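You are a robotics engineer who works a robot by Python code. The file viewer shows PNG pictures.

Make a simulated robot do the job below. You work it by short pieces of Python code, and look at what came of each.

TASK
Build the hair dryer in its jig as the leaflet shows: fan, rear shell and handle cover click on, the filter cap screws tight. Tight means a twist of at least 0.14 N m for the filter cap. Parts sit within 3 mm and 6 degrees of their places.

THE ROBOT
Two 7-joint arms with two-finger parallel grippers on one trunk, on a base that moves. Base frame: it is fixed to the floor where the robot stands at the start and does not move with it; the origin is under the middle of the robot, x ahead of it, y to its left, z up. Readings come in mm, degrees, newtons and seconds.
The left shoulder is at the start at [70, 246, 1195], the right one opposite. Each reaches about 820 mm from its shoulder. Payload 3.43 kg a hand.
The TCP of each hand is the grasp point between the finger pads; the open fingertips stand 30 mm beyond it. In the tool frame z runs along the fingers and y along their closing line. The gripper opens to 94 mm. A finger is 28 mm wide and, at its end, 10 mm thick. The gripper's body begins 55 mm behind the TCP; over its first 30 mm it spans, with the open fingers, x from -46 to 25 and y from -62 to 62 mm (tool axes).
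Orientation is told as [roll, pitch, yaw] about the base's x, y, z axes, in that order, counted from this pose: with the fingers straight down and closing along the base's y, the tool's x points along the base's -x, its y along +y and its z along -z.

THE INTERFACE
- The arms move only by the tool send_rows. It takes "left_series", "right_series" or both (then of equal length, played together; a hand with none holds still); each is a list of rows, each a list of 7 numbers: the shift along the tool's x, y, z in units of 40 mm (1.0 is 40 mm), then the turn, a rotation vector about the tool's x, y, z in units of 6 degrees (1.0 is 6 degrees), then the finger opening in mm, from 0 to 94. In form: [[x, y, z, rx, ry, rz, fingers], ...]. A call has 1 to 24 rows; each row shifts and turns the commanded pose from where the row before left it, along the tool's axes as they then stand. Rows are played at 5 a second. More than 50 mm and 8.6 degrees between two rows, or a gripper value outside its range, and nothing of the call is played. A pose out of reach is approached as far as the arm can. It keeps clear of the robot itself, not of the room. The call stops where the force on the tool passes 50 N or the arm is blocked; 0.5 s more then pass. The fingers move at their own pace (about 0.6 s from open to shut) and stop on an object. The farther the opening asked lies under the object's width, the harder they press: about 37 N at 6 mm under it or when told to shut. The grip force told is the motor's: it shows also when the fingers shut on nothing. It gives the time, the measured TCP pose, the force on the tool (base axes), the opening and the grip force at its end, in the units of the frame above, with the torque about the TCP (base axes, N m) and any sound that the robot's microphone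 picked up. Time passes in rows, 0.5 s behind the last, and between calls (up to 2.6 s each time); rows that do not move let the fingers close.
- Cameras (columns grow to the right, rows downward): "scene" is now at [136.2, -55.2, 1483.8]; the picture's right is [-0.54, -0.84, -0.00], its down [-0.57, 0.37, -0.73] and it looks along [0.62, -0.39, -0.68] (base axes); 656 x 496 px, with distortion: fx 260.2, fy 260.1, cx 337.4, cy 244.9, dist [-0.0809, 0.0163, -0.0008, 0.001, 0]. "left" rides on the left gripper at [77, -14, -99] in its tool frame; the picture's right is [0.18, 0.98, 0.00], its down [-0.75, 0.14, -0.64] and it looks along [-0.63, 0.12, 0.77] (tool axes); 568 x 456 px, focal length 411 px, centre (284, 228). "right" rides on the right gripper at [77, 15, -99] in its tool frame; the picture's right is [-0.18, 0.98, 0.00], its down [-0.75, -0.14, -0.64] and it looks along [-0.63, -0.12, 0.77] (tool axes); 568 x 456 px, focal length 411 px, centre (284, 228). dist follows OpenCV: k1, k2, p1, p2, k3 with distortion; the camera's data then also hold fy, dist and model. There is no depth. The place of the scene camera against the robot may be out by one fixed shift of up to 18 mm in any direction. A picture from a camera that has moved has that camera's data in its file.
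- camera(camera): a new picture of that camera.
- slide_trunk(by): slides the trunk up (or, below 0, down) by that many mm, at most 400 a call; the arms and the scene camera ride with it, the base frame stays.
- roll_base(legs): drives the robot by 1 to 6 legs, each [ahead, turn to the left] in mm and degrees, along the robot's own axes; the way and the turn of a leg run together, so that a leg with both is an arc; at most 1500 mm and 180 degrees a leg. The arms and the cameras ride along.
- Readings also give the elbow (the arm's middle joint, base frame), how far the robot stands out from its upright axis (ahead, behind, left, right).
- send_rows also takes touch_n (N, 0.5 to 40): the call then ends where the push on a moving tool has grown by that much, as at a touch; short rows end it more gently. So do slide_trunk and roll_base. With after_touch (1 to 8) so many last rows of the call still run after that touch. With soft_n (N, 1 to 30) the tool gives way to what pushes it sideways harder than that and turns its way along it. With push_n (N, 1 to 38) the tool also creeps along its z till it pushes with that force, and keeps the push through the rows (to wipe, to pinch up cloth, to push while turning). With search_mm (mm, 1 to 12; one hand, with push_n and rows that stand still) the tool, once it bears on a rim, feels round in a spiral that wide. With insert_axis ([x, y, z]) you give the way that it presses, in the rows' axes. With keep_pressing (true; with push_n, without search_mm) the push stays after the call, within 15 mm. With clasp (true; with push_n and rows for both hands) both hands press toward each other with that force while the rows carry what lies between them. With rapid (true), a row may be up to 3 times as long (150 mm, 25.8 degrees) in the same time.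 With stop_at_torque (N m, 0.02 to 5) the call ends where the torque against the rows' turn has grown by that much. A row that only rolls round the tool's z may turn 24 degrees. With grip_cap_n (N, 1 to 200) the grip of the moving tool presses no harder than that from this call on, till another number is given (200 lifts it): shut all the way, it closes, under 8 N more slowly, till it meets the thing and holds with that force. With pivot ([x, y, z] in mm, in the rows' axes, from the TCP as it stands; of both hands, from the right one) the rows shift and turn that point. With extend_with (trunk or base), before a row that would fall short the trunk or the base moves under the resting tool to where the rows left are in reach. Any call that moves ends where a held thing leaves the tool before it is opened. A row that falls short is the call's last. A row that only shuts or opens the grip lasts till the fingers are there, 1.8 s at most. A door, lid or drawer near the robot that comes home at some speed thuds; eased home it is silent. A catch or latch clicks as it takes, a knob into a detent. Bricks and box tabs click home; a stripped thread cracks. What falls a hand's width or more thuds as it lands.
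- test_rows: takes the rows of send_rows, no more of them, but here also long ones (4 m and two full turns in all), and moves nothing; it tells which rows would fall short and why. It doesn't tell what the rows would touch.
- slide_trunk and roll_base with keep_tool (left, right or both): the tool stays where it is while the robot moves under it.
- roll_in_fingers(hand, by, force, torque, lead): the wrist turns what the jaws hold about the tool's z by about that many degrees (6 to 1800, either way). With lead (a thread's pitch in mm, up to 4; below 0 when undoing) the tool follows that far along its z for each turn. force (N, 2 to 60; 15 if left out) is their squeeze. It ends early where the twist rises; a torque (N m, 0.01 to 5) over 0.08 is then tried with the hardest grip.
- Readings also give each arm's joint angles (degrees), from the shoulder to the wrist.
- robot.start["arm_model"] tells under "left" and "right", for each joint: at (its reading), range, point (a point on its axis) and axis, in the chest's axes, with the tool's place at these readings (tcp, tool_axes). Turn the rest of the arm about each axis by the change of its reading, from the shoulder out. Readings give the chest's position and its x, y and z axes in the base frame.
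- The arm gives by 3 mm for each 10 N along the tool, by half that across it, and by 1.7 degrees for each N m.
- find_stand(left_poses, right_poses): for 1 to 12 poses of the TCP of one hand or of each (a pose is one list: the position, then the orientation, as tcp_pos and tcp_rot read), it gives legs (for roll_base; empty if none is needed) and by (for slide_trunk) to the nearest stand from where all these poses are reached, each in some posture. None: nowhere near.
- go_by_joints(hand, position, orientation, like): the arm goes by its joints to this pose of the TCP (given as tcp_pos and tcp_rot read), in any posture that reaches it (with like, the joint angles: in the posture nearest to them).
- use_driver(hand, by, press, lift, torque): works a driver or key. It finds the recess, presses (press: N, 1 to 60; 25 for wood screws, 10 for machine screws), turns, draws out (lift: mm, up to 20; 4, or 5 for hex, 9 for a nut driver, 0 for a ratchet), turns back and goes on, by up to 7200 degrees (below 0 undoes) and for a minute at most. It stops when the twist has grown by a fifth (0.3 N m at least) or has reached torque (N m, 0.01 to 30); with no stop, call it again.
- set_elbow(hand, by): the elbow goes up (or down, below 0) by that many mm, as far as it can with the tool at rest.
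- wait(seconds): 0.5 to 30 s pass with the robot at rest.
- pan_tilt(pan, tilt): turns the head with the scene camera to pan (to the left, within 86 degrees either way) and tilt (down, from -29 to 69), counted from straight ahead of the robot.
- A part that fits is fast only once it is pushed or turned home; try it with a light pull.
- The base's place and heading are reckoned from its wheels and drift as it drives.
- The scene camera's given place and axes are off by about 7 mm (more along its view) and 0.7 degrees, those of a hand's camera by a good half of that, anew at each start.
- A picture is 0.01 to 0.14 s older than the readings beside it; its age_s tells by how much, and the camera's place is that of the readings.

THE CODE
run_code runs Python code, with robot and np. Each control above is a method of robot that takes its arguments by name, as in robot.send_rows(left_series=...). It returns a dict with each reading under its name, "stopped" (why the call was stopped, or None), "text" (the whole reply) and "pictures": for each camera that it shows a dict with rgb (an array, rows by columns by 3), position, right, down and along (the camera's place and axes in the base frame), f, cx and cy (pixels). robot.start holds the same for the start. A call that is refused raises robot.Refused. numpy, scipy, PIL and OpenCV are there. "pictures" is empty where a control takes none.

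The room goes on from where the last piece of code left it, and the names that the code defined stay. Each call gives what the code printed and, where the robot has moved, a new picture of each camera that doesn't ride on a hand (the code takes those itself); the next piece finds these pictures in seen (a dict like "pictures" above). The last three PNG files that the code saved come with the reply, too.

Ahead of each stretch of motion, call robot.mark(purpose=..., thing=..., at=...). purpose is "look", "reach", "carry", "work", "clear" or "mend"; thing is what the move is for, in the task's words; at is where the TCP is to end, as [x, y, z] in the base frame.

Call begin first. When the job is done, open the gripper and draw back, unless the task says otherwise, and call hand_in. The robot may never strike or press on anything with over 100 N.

Request:
begin()

```text
The code runs in /workdir/runs/start0.
time: 0.0
left_tcp_pos: [423.8, -14.9, 1148.0]
left_tcp_rot: [0.0, -0.1, 0.0]
left_contact_force: [0.8, -0.6, 0.3]
left_torque: [0.02, 0.0, 0.0]
left_gripper_width: 94.0
left_finger_force: 0.1
left_joint angles: [148.3, 5.1, 51.9, 96.1, -5.9, -82.1, 81.0]
left_elbow: [239.1, 251.5, 1432.4]
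right_tcp_pos: [372.0, -387.3, 1153.6]
right_tcp_rot: [0.0, 0.0, 0.2]
right_contact_force: [0.1, -0.4, 0.7]
right_torque: [-0.01, 0.0, -0.01]
right_gripper_width: 93.7
right_finger_force: 0.1
right_joint angles: [169.0, 88.4, 36.9, 120.2, -17.4, -144.7, 91.2]
right_elbow: [97.8, -534.3, 1216.2]
trunk travel left (down, up): [-775.0, 65.0]
robot x, y, heading: [0.7, 0.6, -0.0]
stands out: [480.0, 272.0, 317.0, 602.0]
chest position: [0.4, -0.9, 1195.3]
chest axes: [[1.0, 0.0, -0.0001], [0.0, 1.0, 0.0002], [0.0001, -0.0002, 1.0]]
head pan, tilt: [-32.6, 42.9]
at 0 s; pictures: scene
```

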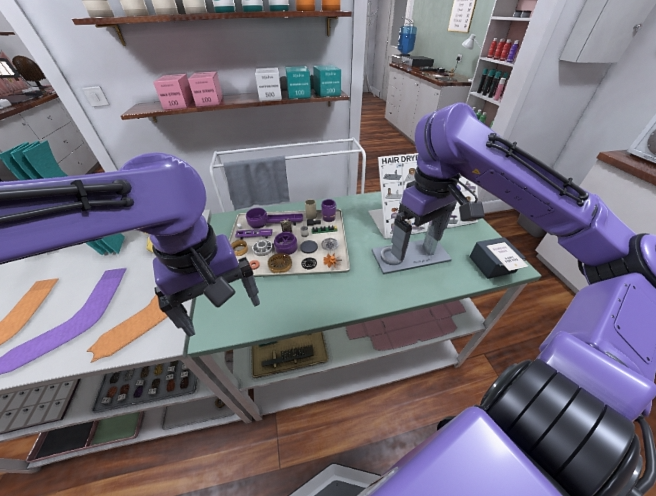

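```python
from PIL import Image
import json
print(robot.start.keys())
for k,v in robot.start.items():
    if k not in ('pictures','text'): print(k, v)
def save(p,name,scale=1,box=None):
    im=Image.fromarray(p['rgb'])
    if box: im=im.crop(box)
    if scale!=1: im=im.resize((int(im.width*scale),int(im.height*scale)),Image.LANCZOS)
    im.save(name)
P={}
for c in ['scene','left','right']:
    r=robot.camera(camera=c)
    P[c]=r['pictures'][c]
    print({k:v for k,v in P[c].items() if k!='rgb'})
save(P['scene'],'s.png',4,(215,140,545,300))
save(P['left'],'l.png',2)
save(P['right'],'r.png',2)
```

```text
dict_keys(['stopped', 'text', 'time', 'left_tcp_pos', 'left_tcp_rot', 'left_contact_force', 'left_torque', 'left_gripper_width', 'left_finger_force', 'left_joint angles', 'left_elbow', 'right_tcp_pos', 'right_tcp_rot', 'right_contact_force', 'right_torque', 'right_gripper_width', 'right_finger_force', 'right_joint angles', 'right_elbow', 'trunk travel left (down, up)', 'robot x, y, heading', 'stands out', 'chest position', 'chest axes', 'head pan, tilt', 'pictures', 'arm_model'])
stopped None
time 0.0
left_tcp_pos [423.8, -14.9, 1148.0]
left_tcp_rot [0.0, -0.1, 0.0]
left_contact_force [0.8, -0.6, 0.3]
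left_torque [0.02, 0.0, 0.0]
left_gripper_width 94.0
left_finger_force 0.1
left_joint angles [148.3, 5.1, 51.9, 96.1, -5.9, -82.1, 81.0]
left_elbow [239.1, 251.5, 1432.4]
right_tcp_pos [372.0, -387.3, 1153.6]
right_tcp_rot [0.0, 0.0, 0.2]
right_contact_force [0.1, -0.4, 0.7]
right_torque [-0.01, 0.0, -0.01]
right_gripper_width 93.7
right_finger_force 0.1
right_joint angles [169.0, 88.4, 36.9, 120.2, -17.4, -144.7, 91.2]
right_elbow [97.8, -534.3, 1216.2]
trunk travel left (down, up) [-775.0, 65.0]
robot x, y, heading [0.7, 0.6, -0.0]
stands out [480.0, 272.0, 317.0, 602.0]
chest position [0.4, -0.9, 1195.3]
chest axes [[1.0, 0.0, -0.0001], [0.0, 1.0, 0.0002], [0.0001, -0.0002, 1.0]]
head pan, tilt [-32.6, 42.9]
arm_model {'left': {'at': [148.33, 5.13, 51.9, 96.12, -5.93, -82.08, 81.02], 'range': [[-66.0, 170.0], [-23.0, 147.0], [-147.0, 147.0], [2.0, 144.0], [-164.0, 164.0], [-164.0, 164.0], [-172.0, 172.0]], 'point': [[69.9, 177.3, 0.0], [69.9, 246.5, 0.0], [115.3, 254.3, 73.7], [237.9, 249.2, 237.7], [309.0, 164.9, 224.1], [423.4, -14.5, 143.8], [423.4, -14.5, 88.8]], 'axis': [[0.0, -1.0, 0.0002], [-0.8512, 0.0001, 0.5249], [-0.5228, -0.0896, -0.8478], [0.6408, 0.6145, -0.4601], [-0.5032, 0.7889, 0.3528], [-0.8555, -0.1352, 0.4998], [-0.0005, 0.0005, 1.0]], 'slides': [False, False, False, False, False, False, False], 'tcp': [423.5, -14.6, -46.2], 'tool_axes': [[-1.0, -0.0003, -0.0005], [-0.0003, 1.0, -0.0005], [0.0005, -0.0005, -1.0]]}, 'right': {'at': [168.98, 88.4, 36.86, 120.21, -17.39, -144.68, 91.18], 'range': [[-66.0, 170.0], [-23.0, 147.0], [-147.0, 147.0], [2.0, 144.0], [-164.0, 164.0], [-164.0, 164.0], [-172.0, 172.0]], 'point': [[69.9, -176.8, 0.1], [69.9, -246.0, 0.1], [70.3, -332.9, 2.5], [98.1, -535.0, 21.0], [194.6, -505.0, 67.1], [370.9, -387.2, 149.5],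 [371.0, -387.2, 94.5]], 'axis': [[0.0, -1.0, 0.0002], [0.9816, 0.0, -0.1911], [0.0053, -0.9996, 0.0276], [-0.4359, 0.0225, 0.8997], [0.7751, 0.5175, 0.3626], [0.8663, 0.0188, -0.4992], [0.0011, 0.0001, -1.0]], 'slides': [False, False, False, False, False, False, False], 'tcp': [371.1, -387.2, -40.5], 'tool_axes': [[-1.0, -0.001, -0.0011], [-0.001, 1.0, 0.0001], [0.0011, 0.0001, -1.0]]}}
{'position': array([ 136.2,  -55.2, 1483.8]), 'right': array([-5.382e-01, -8.428e-01, -1.000e-04]), 'down': array([-0.5734,  0.3663, -0.7328]), 'along': array([ 0.6177, -0.3944, -0.6804]), 'f': 260.2, 'cx': 337.4, 'cy': 244.9, 'fy': 260.1, 'dist': array([-0.0809,  0.0163, -0.0008,  0.001 ,  0.    ]), 'model': 'radial', 'age_s': 0.039}
{'position': array([ 347.1,  -29.4, 1247.3]), 'right': array([-1.847e-01,  9.827e-01, -9.000e-04]), 'down': array([0.7542, 0.1423, 0.6411]), 'along': array([ 0.6302,  0.1178, -0.7675]), 'f': 410.8, 'cx': 284.0, 'cy': 228.0, 'age_s': 0.041}
{'position': array([ 294.1, -373.5, 1255.9]), 'right': array([ 1.819e-01,  9.833e-01, -2.000e-04]), 'down': array([ 0.7527, -0.1391,  0.6435]), 'along': array([ 0.6328, -0.1172, -0.7654]), 'f': 410.8, 'cx': 284.0, 'cy': 228.0, 'age_s': 0.026}
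at 0 s; pictures: s.png, l.png, r.png
```

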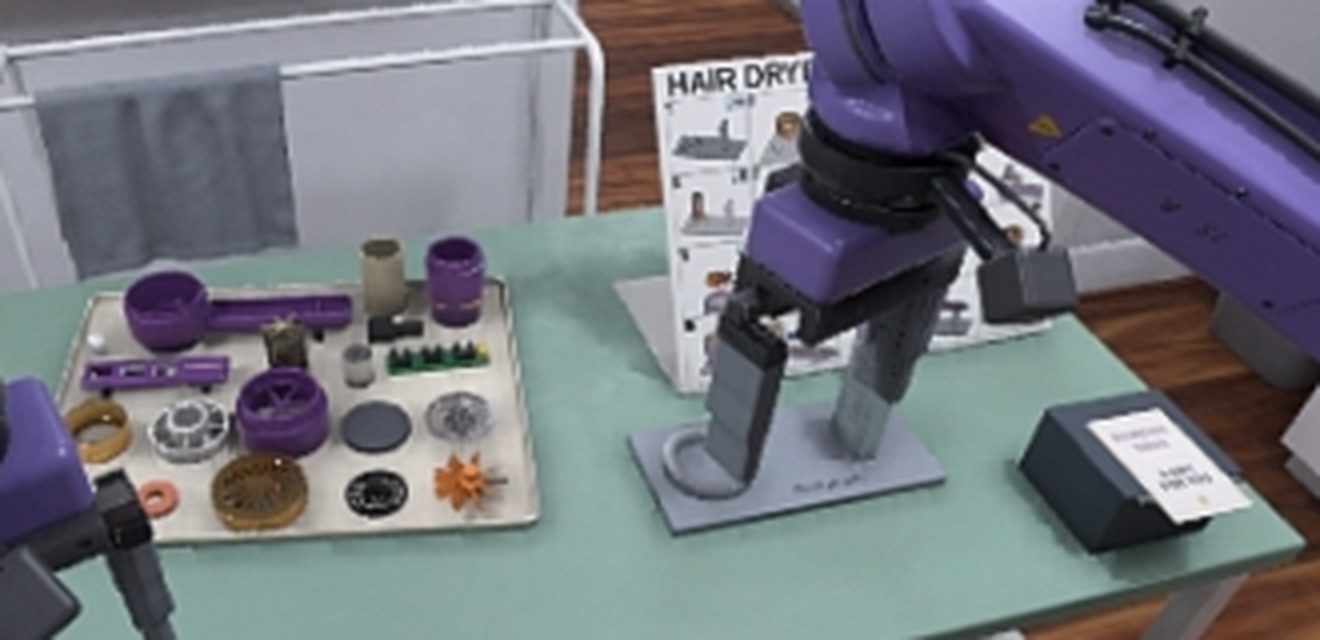

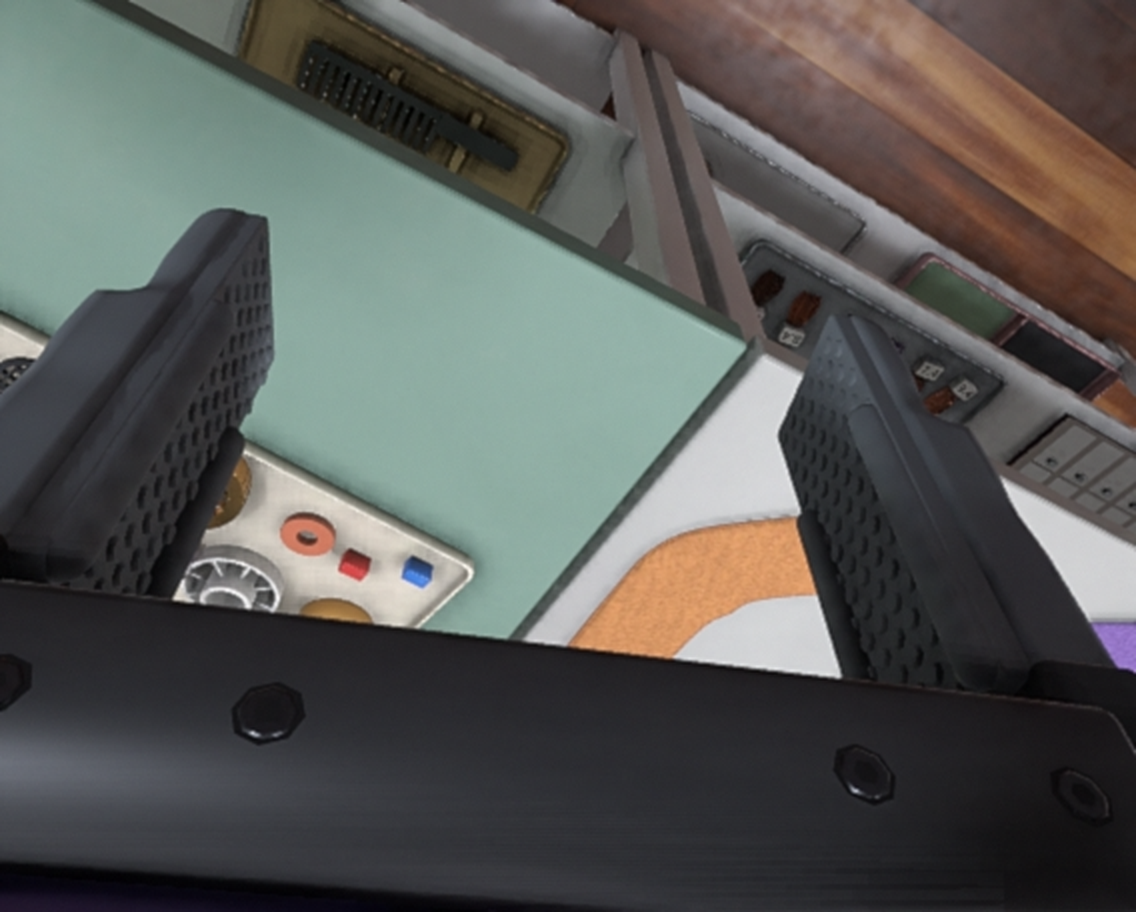

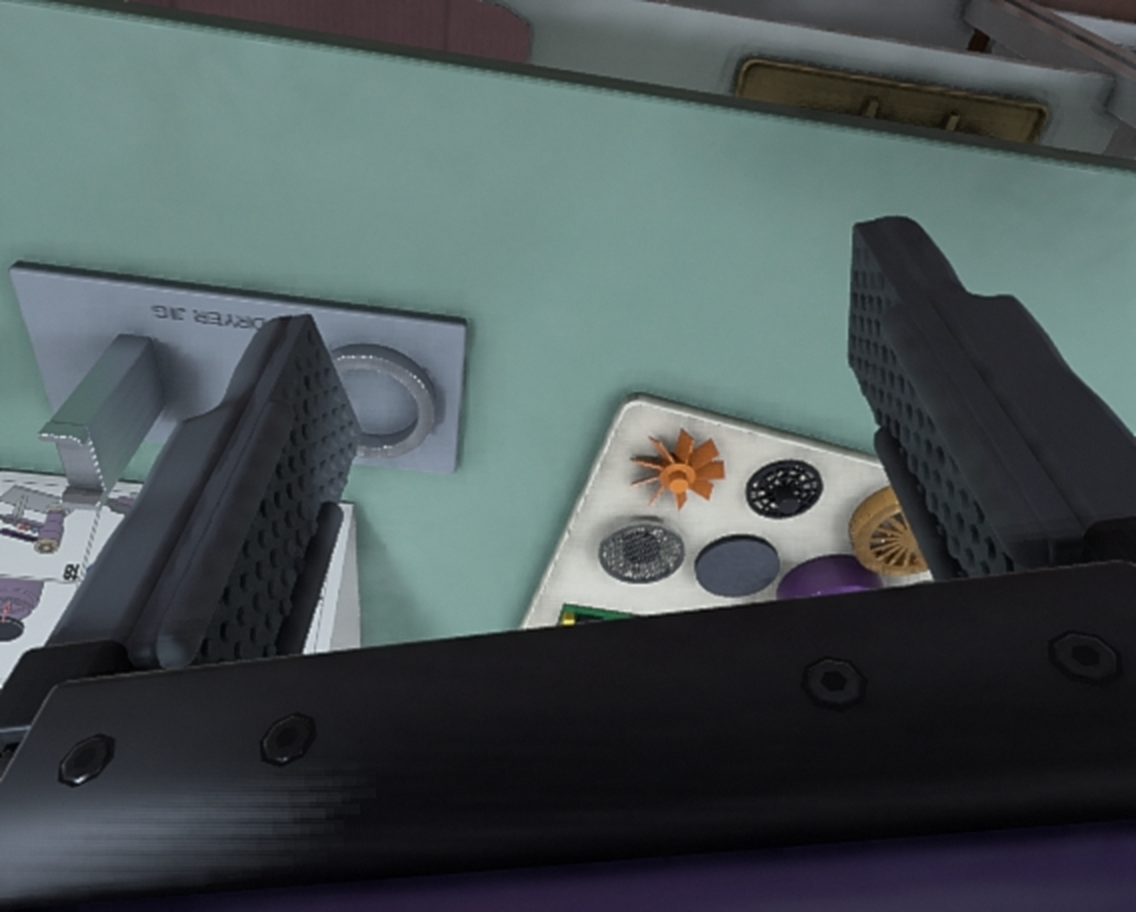

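```python
import cv2
from scipy.spatial.transform import Rotation as Rot
def ray(p,u,v):
    if 'dist' in p and p['dist'] is not None:
        K=np.array([[p['f'],0,p['cx']],[0,p.get('fy',p['f']),p['cy']],[0,0,1]])
        x,y=cv2.undistortPoints(np.array([[[u,v]]],float),K,np.array(p['dist'],float))[0,0]
    else:
        x,y=(u-p['cx'])/p['f'],(v-p['cy'])/p['f']
    d=np.array(p['right'])*x+np.array(p['down'])*y+np.array(p['along'])
    return np.array(p['position'],float),d/np.linalg.norm(d)
def onz(p,u,v,z):
    o,d=ray(p,u,v); return o+d*(z-o[2])/d[2]
def proj(p,X):
    X=np.atleast_2d(np.array(X,float))-p['position']
    c=np.stack([X@p['right'],X@p['down'],X@p['along']],1)
    if 'dist' in p and p['dist'] is not None:
        K=np.array([[p['f'],0,p['cx']],[0,p.get('fy',p['f']),p['cy']],[0,0,1]])
        return cv2.projectPoints(c,np.zeros(3),np.zeros(3),K,np.array(p['dist'],float))[0][:,0]
    return np.stack([p['f']*c[:,0]/c[:,2]+p['cx'],p['f']*c[:,1]/c[:,2]+p['cy']],1)
def tri(obs):
    A=np.zeros((3,3));b=np.zeros(3);rs=[]
    for p,u,v in obs:
        o,d=ray(p,u,v);M=np.eye(3)-np.outer(d,d);A+=M;b+=M@o;rs.append((o,M))
    X=np.linalg.solve(A,b)
    return X,[round(float(np.linalg.norm(M@(X-o))),1) for o,M in rs]
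np.set_printoptions(precision=1,suppress=True)
S,L,R=P['scene'],P['left'],P['right']
sc=lambda x,y:(S,215+x/4,140+y/4)
print('jig near-left',tri([sc(672,532),(R,467/2,320/2)]))
print('jig near-right',tri([sc(945,480),(R,12/2,266/2)]))
print('jig far-left',tri([sc(628,436),(R,456/2,471/2)]))
print('tray near-right',tri([sc(537,520),(R,630/2,396/2)]))
print('black disc',tri([sc(377,492),(R,785/2,489/2)]))
print('gray disc',tri([sc(377,425),(R,737/2,564/2)]))
print('orange ring',tri([sc(157,496),(L,307/2,533/2)]))
print('table corner',tri([(S,188,352),(L,755/2,340/2)]))
```

```text
jig near-left (array([ 519.1, -473. ,  852.3]), [0.1, 0.1])
jig near-right (array([ 441.2, -709.2,  848.7]), [2.7, 2.7])
jig far-left (array([ 620.5, -506.8,  860. ]), [0.2, 0.2])
tray near-right (array([ 589. , -389.9,  851.2]), [0.1, 0.1])
black disc (array([ 690.8, -297.4,  844.6]), [0.9, 0.9])
gray disc (array([ 758.1, -333.8,  848.3]), [2.4, 2.4])
orange ring (array([ 835. , -144.8,  795.6]), [1.9, 1.9])
table corner (array([543.5, 101.9, 898.5]), [0.8, 0.8])
at 0 s; pictures: none, as the robot has not moved
```

```python
Z=845
for n,(u,v) in dict(tFL=(188,352),tFR=(541,276),tBR=(481,219),tB=(355,194),tBL=(212,214)).items():
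    print(n,onz(S,u,v,Z))
for n,(x,y) in dict(trayNR=(537,520),trayFR=(505,280),trayFL=(90,295),leafBL=(678,392),leafBR=(1052,328),boxNL=(1090,553),boxL=(1020,465)).items():
    print(n,onz(*sc(x,y),Z))
print('edge R',onz(R,0,1,Z),onz(R,567,80,Z))
print('edge L',onz(L,50,0,Z),onz(L,377,170,Z))
print('trayNL',onz(L,472/2,570/2,Z))
print('leaflet top',onz(R,352/2,503/2,1100),onz(R,352/2,503/2,1050))
for z in (1000,1050,1100): print(z,onz(*sc(655,68),z))
save(S,'s.png',2)
```

```text
tFL [581.5 116.9 845. ]
tFR [ 222.3 -914.3  845. ]
tBR [  528.4 -1012.2   845. ]
tB [ 962.1 -678.3  845. ]
tBL [1164.2  -81.   845. ]
trayNR [ 593.5 -393.2  845. ]
trayFR [ 890.  -555.8  845. ]
trayFL [1104.7 -174.7  845. ]
leafBL [ 653.6 -593.5  845. ]
leafBR [ 522.7 -983.2  845. ]
boxNL [ 319.7 -749.9  845. ]
boxL [ 416. -786.  845.]
edge R [ 327.5 -637.5  845. ] [ 494.7 -122.1  845. ]
edge L [ 460.6 -216.1  845. ] [573.  120.7 845. ]
trayNL [795.6 -15.9 845. ]
leaflet top [ 428.5 -455.6 1100. ] [ 471.6 -481.9 1050. ]
1000 [ 953.7 -791.3 1000. ]
1050 [ 869.3 -715.2 1050. ]
1100 [ 784.8 -639.1 1100. ]
at 0 s; pictures: s.png
```

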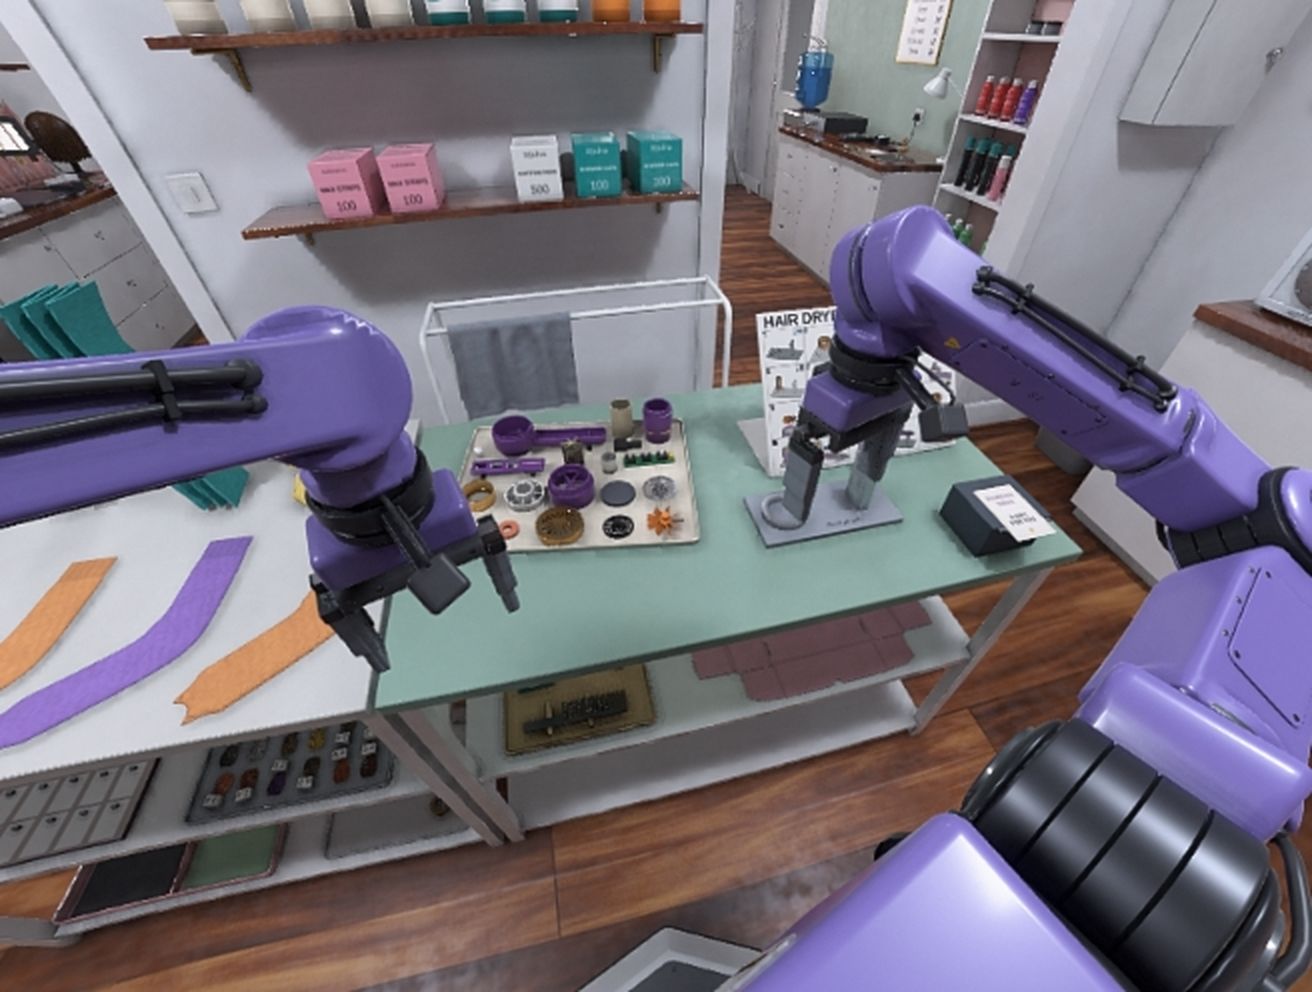

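```python
TH=-17.9
Fv=np.array([np.cos(np.radians(TH)),np.sin(np.radians(TH)),0]);Lv=np.array([-Fv[1],Fv[0],0]);Uv=np.array([0,0,1.])
def fl(X): return np.array([X@Fv,X@Lv,X[2]])
def W(f,l,z): return Fv*f+Lv*l+Uv*z
parts=dict(front=(165,310,30),handle=(280,312,25),mica=(382,275,40),barrel=(455,280,40),white=(97,342,5),cover=(155,372,15),heater=(285,342,30),motor=(358,365,20),black=(395,327,8),pcb=(438,360,8),gring=(97,430,10),stator=(190,430,15),rear=(283,412,25),foam=(377,425,4),mesh=(460,415,4),oring=(157,496,4),cap=(260,490,12),grille=(377,492,3),fan=(462,482,10))
PP={}
for n,(x,y,h) in parts.items():
    X=onz(*sc(x,y),848+h);PP[n]=X;print(n,X,fl(X))
ring=onz(R,376/2,400/2,860);print('ring',ring,fl(ring))
def ps(X,yaw=TH): return [float(X[0]),float(X[1]),float(X[2]),0,0,yaw]
for kw in [dict(right_poses=[ps(PP['barrel']),ps(ring+[0,0,60])]),dict(right_poses=[ps(PP['barrel']),ps(PP['front']),ps(ring+[0,0,60])]),dict(left_poses=[ps(PP['front'])],right_poses=[ps(PP['barrel']),ps(ring+[0,0,60])]),dict(left_poses=[ps(PP['front']),ps(ring+[0,0,60])],right_poses=[ps(PP['barrel']),ps(ring+[0,0,60])])]:
    try:
        r=robot.find_stand(**kw);print(r['text'])
    except Exception as e: print(e)
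```

```text
front [ 988.9 -224.   878. ] [1009.9   90.7  878. ]
handle [ 930.8 -319.9  873. ] [984.1 -18.4 873. ]
mica [ 912.3 -424.1  888. ] [ 998.5 -123.1  888. ]
barrel [ 865.8 -480.6  888. ] [ 971.6 -191.2  888. ]
white [1010.7 -156.1  853. ] [1009.8  162.2  853. ]
cover [ 922.3 -187.5  863. ] [935.3 105.1 863. ]
heater [ 878.8 -302.6  878. ] [929.3 -17.8 878. ]
motor [ 823.1 -349.6  868. ] [890.7 -79.7 868. ]
black [ 868.8 -412.8  856. ] [ 953.6 -125.7  856. ]
pcb [ 802.2 -422.6  856. ] [ 893.3 -155.6  856. ]
gring [ 879.9 -117.7  858. ] [873.5 158.5 858. ]
stator [ 829.4 -187.2  863. ] [846.8  76.8 863. ]
rear [ 795.9 -262.5  873. ] [838.1  -5.2 873. ]
foam [ 757.7 -333.3  852. ] [823.4 -84.3 852. ]
mesh [ 729.2 -402.3  852. ] [ 817.5 -158.7  852. ]
oring [ 780.1 -137.1  852. ] [784.5 109.3 852. ]
cap [ 732.5 -211.2  860. ] [761.9  24.2 860. ]
grille [ 686.4 -295.3  851. ] [744. -70. 851.]
fan [ 652.5 -357.6  858. ] [ 730.8 -139.8  858. ]
ring [ 557.8 -538.6  860. ] [ 696.3 -341.1  860. ]
legs: [[0.0, -18.4], [237.2, 0.0], [0.0, 48.4]]
by: -100.0
legs: [[0.0, -18.4], [237.2, 0.0], [0.0, 48.4]]
by: -100.0
legs: None
by: None
legs: None
by: None
at 0 s; pictures: scene
```

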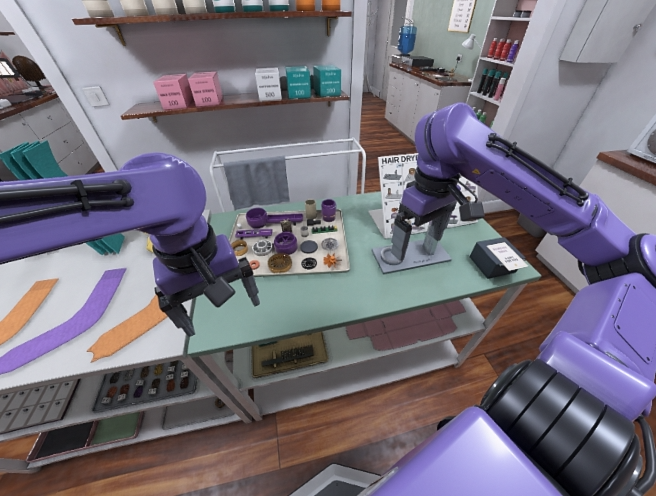

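```python
from scipy.spatial.transform import Slerp
R0=np.diag([-1.,1,-1])
def Rm(rpy): return Rot.from_euler('xyz',rpy,degrees=True).as_matrix()@R0
def rpy(Rr): return Rot.from_matrix(Rr@R0).as_euler('xyz',degrees=True)
ST=dict(robot.start)
def upd(r):
    for k,v in r.items():
        if k not in('pictures',): ST[k]=v
    return r
def pose(h='right'): return np.array(ST[h+'_tcp_pos'],float),Rm(ST[h+'_tcp_rot'])
CAM={}
for h in('left','right'):
    p,Rr=pose(h);c=P[h]
    CAM[h]=(Rr.T@(c['position']-p),Rr.T@np.stack([c['right'],c['down'],c['along']],1))
    print(h,CAM[h][0],np.round(CAM[h][1],3).tolist())
GR={'left':94.,'right':94.}
def rows_from(poses,p0,Rr0):
    rows=[];p,Rr=p0,Rr0
    for q,Q,g in poses:
        rows.append([*(Rr.T@(q-p)/40),*(np.degrees(Rot.from_matrix(Rr.T@Q).as_rotvec())/6),float(np.clip(g,0,94))]);p,Rr=q,Q
    return [[float(x) for x in r] for r in rows]
def path(wps,h='right',v=42,w=7.5,blend=25,start=None,g0=None,ease=True):
    """wps: list of (pos,R or None,grip or None); corners rounded; returns list of poses"""
    p,Rr=start if start else pose(h);g=GR[h] if g0 is None else g0
    K=[(p,Rr,g)]
    for q,Q,gg in wps:
        K.append((np.array(q,float),K[-1][1] if Q is None else Q,K[-1][2] if gg is None else gg))
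    T=[0]
    for a,b in zip(K,K[1:]):
        T.append(T[-1]+max(np.linalg.norm(b[0]-a[0])/v,np.degrees(Rot.from_matrix(a[1].T@b[1]).magnitude())/w,0.05))
    T=np.array(T);sl=Slerp(T,Rot.from_matrix([k[1] for k in K]));PS=np.array([k[0] for k in K])
    lin=lambda t:np.array([np.interp(t,T,PS[:,i]) for i in range(3)])
    def pos(t):
        for i in range(1,len(K)-1):
            la=np.linalg.norm(PS[i]-PS[i-1]);lb=np.linalg.norm(PS[i+1]-PS[i])
            ta=(T[i]-T[i-1])*min(.5,blend/max(la,1e-6));tb=(T[i+1]-T[i])*min(.5,blend/max(lb,1e-6))
            if T[i]-ta<t<T[i]+tb:
                s=(t-T[i]+ta)/(ta+tb);A=lin(T[i]-ta);B=lin(T[i]+tb)
                return (1-s)**2*A+2*s*(1-s)*PS[i]+s*s*B
        return lin(t)
    if ease and T[-1]>1.5:
        n=int(np.ceil(T[-1]+1.0));wt=np.ones(n);wt[0]=.55;wt[-1]=.45
    else:
        n=max(1,int(np.ceil(T[-1]-1e-6)));wt=np.ones(n)
    ts=np.minimum(np.cumsum(wt)/wt.sum()*T[-1],T[-1])
    return [(pos(t),sl(t).as_matrix(),np.interp(t,T,[k[2] for k in K])) for t in ts]
def brief(r,h='right'):
    p=np.array(r[h+'_tcp_pos'])
    print('t',r['time'],'stop:',r['stopped'],'| pos',p,'fl',fl(p),'rot',r[h+'_tcp_rot'],'F',r[h+'_contact_force'],'T',r[h+'_torque'],'w',r[h+'_gripper_width'],'gf',r[h+'_finger_force'])
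    known=('time','left_','right_','trunk travel','robot x','stands out','chest','head pan')
    for ln in r['text'].split('\n'):
        if ln and not ln.startswith(known): print('   >',ln)
def test(wps,h='right',start=None,**k):
    p,Rr=pose(h)
    rows=rows_from([(np.array(q,float),Q,94) for q,Q,g in wps],p,Rr)
    r=robot.test_rows(**{h+'_series':rows});print(r['text']);return r
def move(wps,h='right',v=42,w=7.5,blend=25,hold=0,ease=True,quiet=False,**kw):
    ps_=path(wps,h,v,w,blend,ease=ease);ps_+= [ps_[-1]]*hold
    rows=rows_from(ps_,*pose(h))
    for i in range(0,len(rows),24):
        r=upd(robot.send_rows(**{h+'_series':rows[i:i+24]},**kw))
        if r['stopped']: break
    GR[h]=ps_[-1][2]
    if not quiet: brief(r,h)
    return r
def shot(c='right'):
    r=robot.camera(camera=c);return r['pictures'][c]
def campose(cpos,target,row=140,h='right'):
    """tool pose that puts target at image column centre, given row; image level, upside down"""
    d=np.array(target,float)-cpos;d/=np.linalg.norm(d)
    rt=np.cross(Uv,d);rt/=np.linalg.norm(rt)
    dn=np.cross(d,rt);a=np.arctan((228-row)/410.8)
    al=d*np.cos(a)+dn*np.sin(a);dn=np.cross(al,rt)
    Rc=np.stack([rt,dn,al],1);Rr=Rc@CAM[h][1].T
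    Rr=Rot.from_matrix(Rr).as_matrix()
    return cpos-Rr@CAM[h][0],Rr
q,Q=campose(W(590,-565,1135),W(870,-570,975),row=150)
print(q,fl(q),rpy(Q))
test([(q,Q,94)])
print(onz(S,333,465,300),onz(S,333,465,200),onz(S,333,465,400))
```

```text
left [ 76.5 -14.5 -99.4] [[0.185, -0.755, -0.629], [0.983, 0.142, 0.118], [0.001, -0.64, 0.769]]
right [  77.9   14.1 -102.3] [[-0.185, -0.752, -0.632], [0.983, -0.142, -0.119], [0.0, -0.644, 0.765]]
[ 501.9 -757.5 1088. ] [ 710.5 -566.5 1088. ] [ -6.3 -30.4  -6.5]
every row is in reach
[236.5 -99.4 300. ] [ 245.  -103.1  200. ] [228.1 -95.7 400. ]
at 0 s; pictures: scene
```

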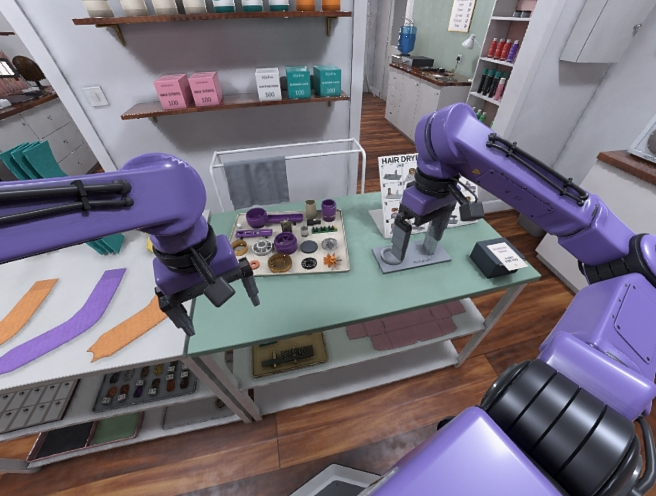

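```python
robot.mark(purpose='look',thing='leaflet',at=q.tolist())
r=move([(q,Q,94)])
A1=shot();print({k:v for k,v in A1.items() if k!='rgb'})
def saveu(p,name,scale=2,box=None):
    im=Image.fromarray(p['rgb'])
    if box: im=im.crop(box)
    im=im.rotate(180).resize((int(im.width*scale),int(im.height*scale)),Image.LANCZOS);im.save(name)
saveu(A1,'r.png',2.5)
```

```text
t 3.0 stop: None | pos [ 498.6 -756.6 1089. ] fl [ 707.  -566.7 1089. ] rot [-6.0, -30.3, -6.8] F [-1.1, 0.0, -1.1] T [0.01, 0.01, 0.01] w 93.7 gf 0.1
   > right joints allow a turn about the tool's z of: [180.0, -170.0]
{'position': array([ 387.6, -718.4, 1134.4]), 'right': array([0.3, 0.9, 0. ]), 'down': array([ 0.3, -0.1,  0.9]), 'along': array([ 0.9, -0.3, -0.3]), 'f': 410.8, 'cx': 284.0, 'cy': 228.0, 'age_s': 0.038}
at 3 s; pictures: scene, r.png
```

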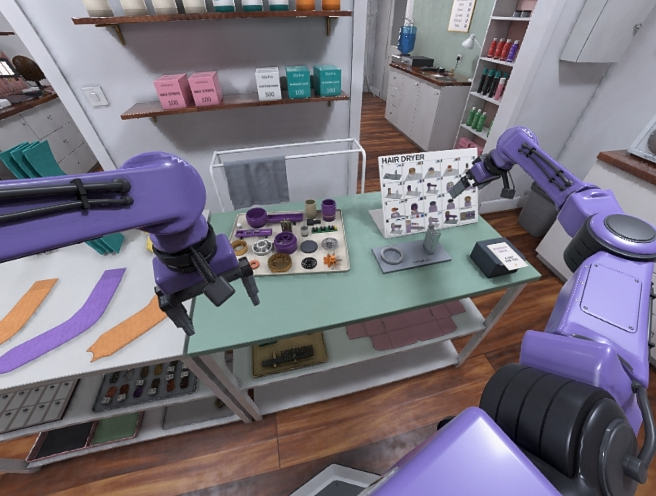

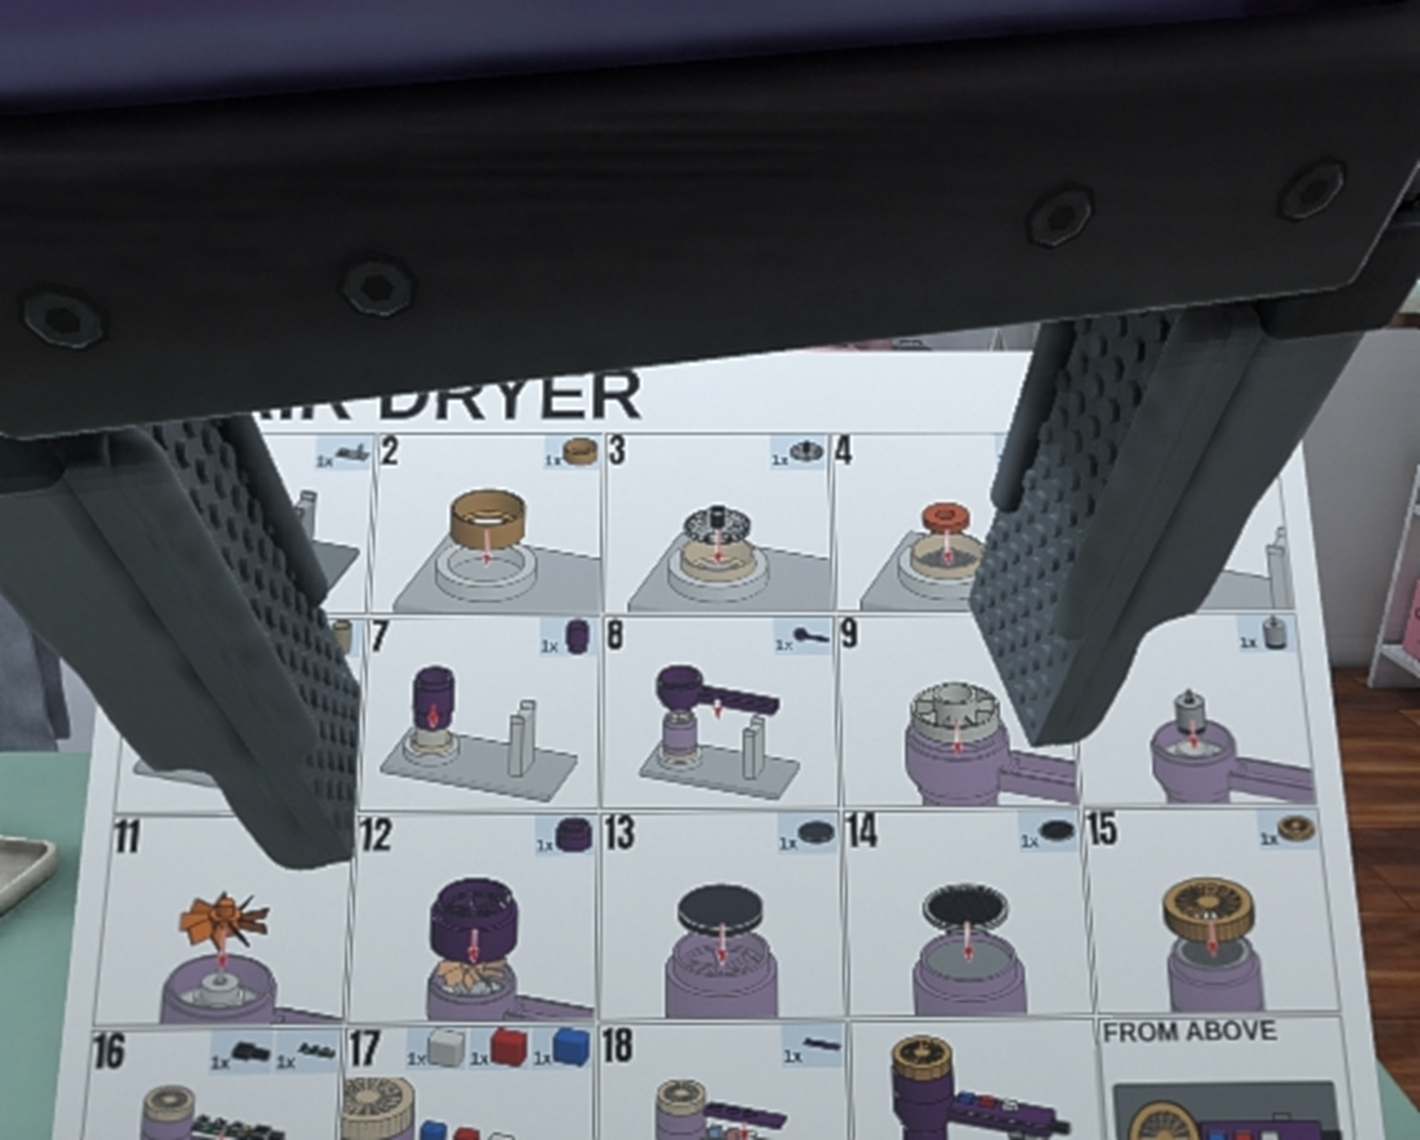

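```python
def shotn(c='right',n=4):
    ps_=[shot(c) for i in range(n)];p=dict(ps_[-1]);p['rgb']=np.mean([x['rgb'].astype(float) for x in ps_],0).round().astype(np.uint8);return p
A1=shotn('right',6);S1=shotn('scene',6)
save(S1,'s.png',10,(365,140,495,280))
saveu(A1,'r.png',5,(130,40,430,290))
up=lambda p,x,y,s=2.5:(p,568-x/s,456-y/s)
print(fl(tri([up(A1,606,434),(S1,423.5,163)])[0]))
```

```text
[ 923.3 -536.9 1066.5]
at 3 s; pictures: s.png, r.png
```

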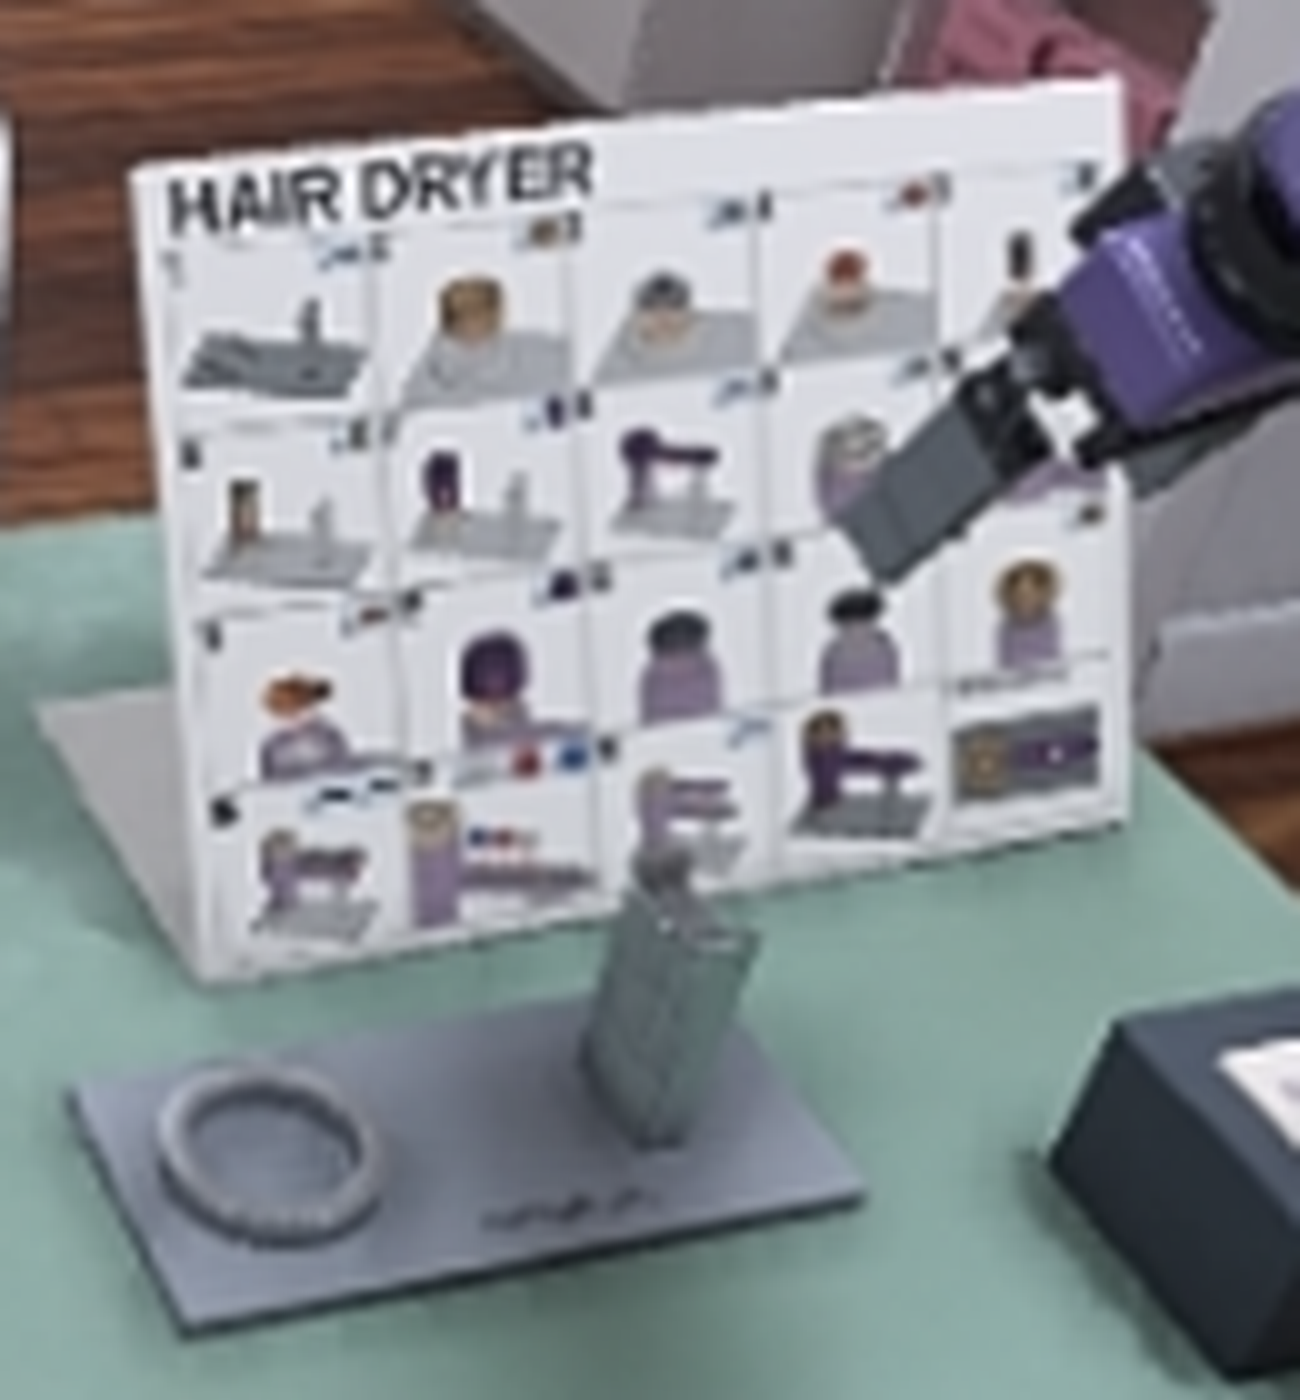

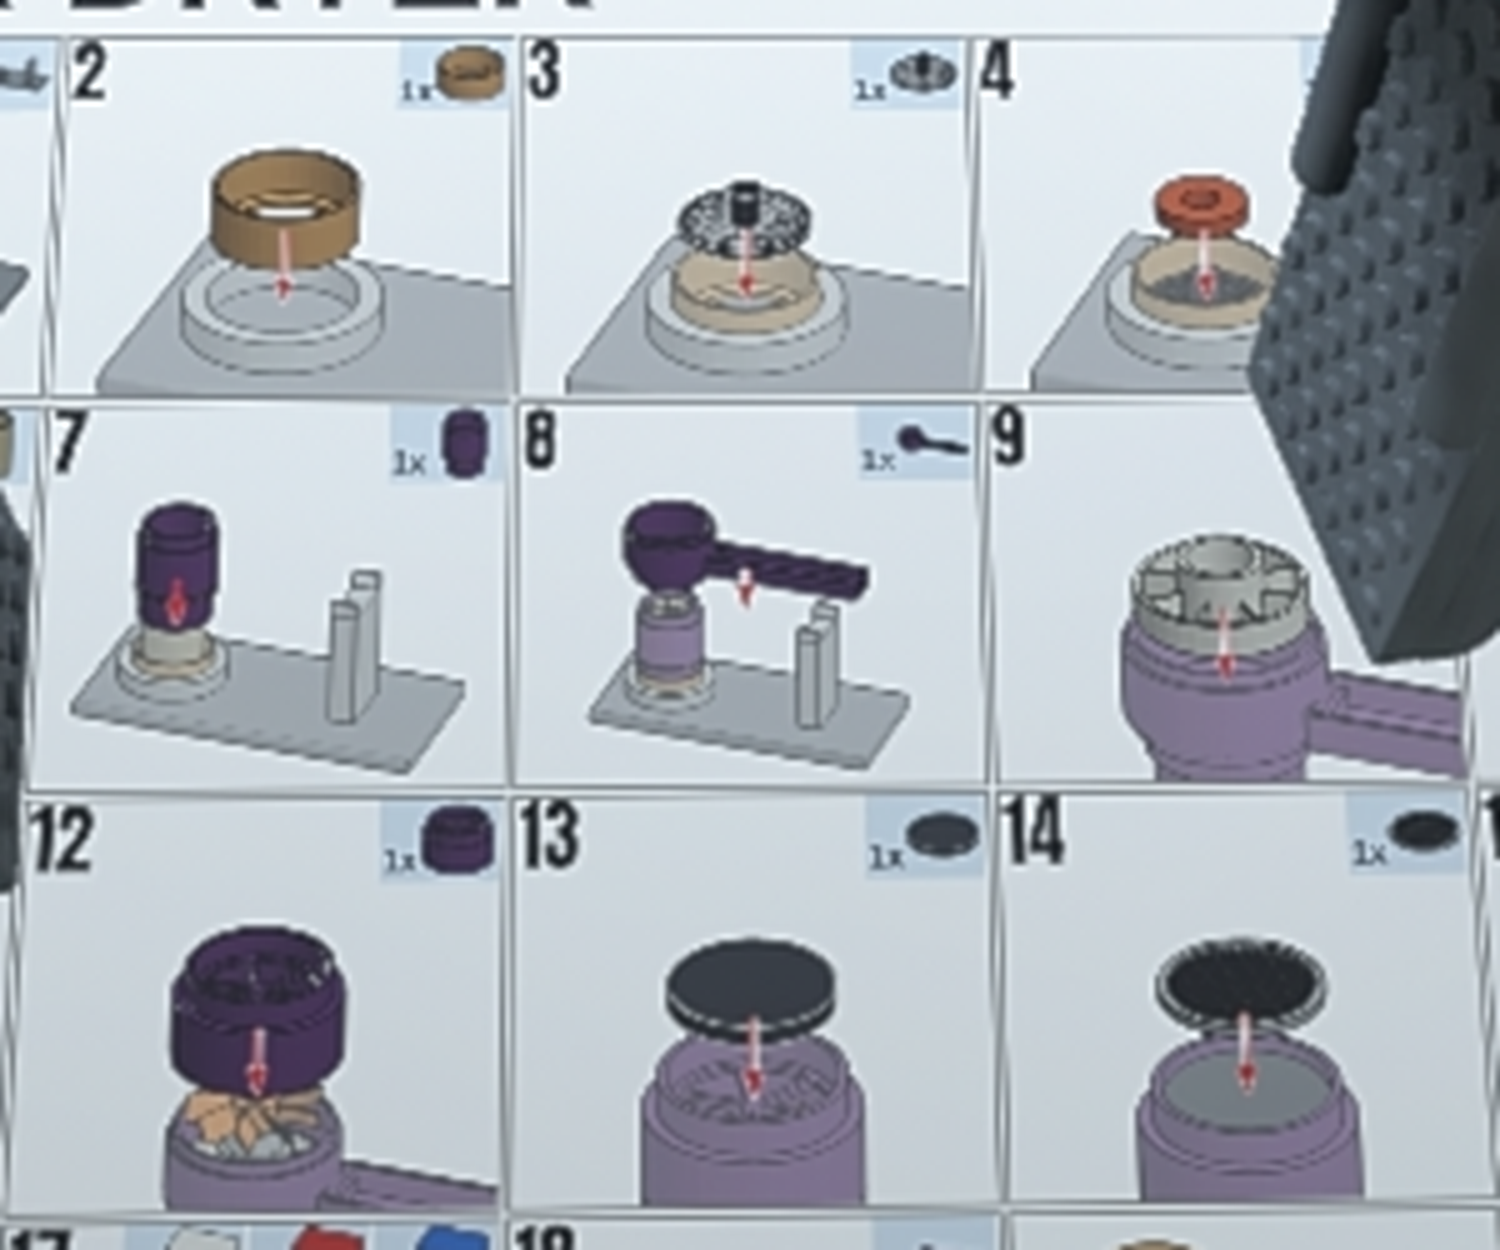

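```python
robot.mark(purpose='look',thing='leaflet',at=pose()[0].tolist())
r=upd(robot.send_rows(right_series=[[0,0,0,0,0,0,20]]));GR['right']=20
A2=shotn('right',5);saveu(A2,'a.png',2.8,(0,0,568,340))
q,Q=campose(W(650,-580,1095),W(826,-580,888),row=90)
print(q,fl(q),rpy(Q))
robot.mark(purpose='look',thing='leaflet',at=q.tolist())
r=move([(q,Q,20)])
A3=shotn('right',6);saveu(A3,'b.png',2.8,(0,0,568,340))
```

```text
[ 543.2 -784.3 1023.8] [ 758.  -579.4 1023.8] [ -3.6 -18.5  -6.6]
t 4.9 stop: None | pos [ 523.  -770.9 1053.2] fl [ 734.6 -572.8 1053.2] rot [-5.0, -24.5, -6.5] F [0.6, -0.2, 0.4] T [0.03, 0.0, 0.0] w 20.0 gf 0.0
   > right hand out of reach, approached as far as the arm can: row 2 (row 2: the arm is stretched; short by 21.0 mm and 3.0 degrees)
   > right joints allow a turn about the tool's z of: [190.0, -150.0]
at 5 s; pictures: scene, a.png, b.png
```

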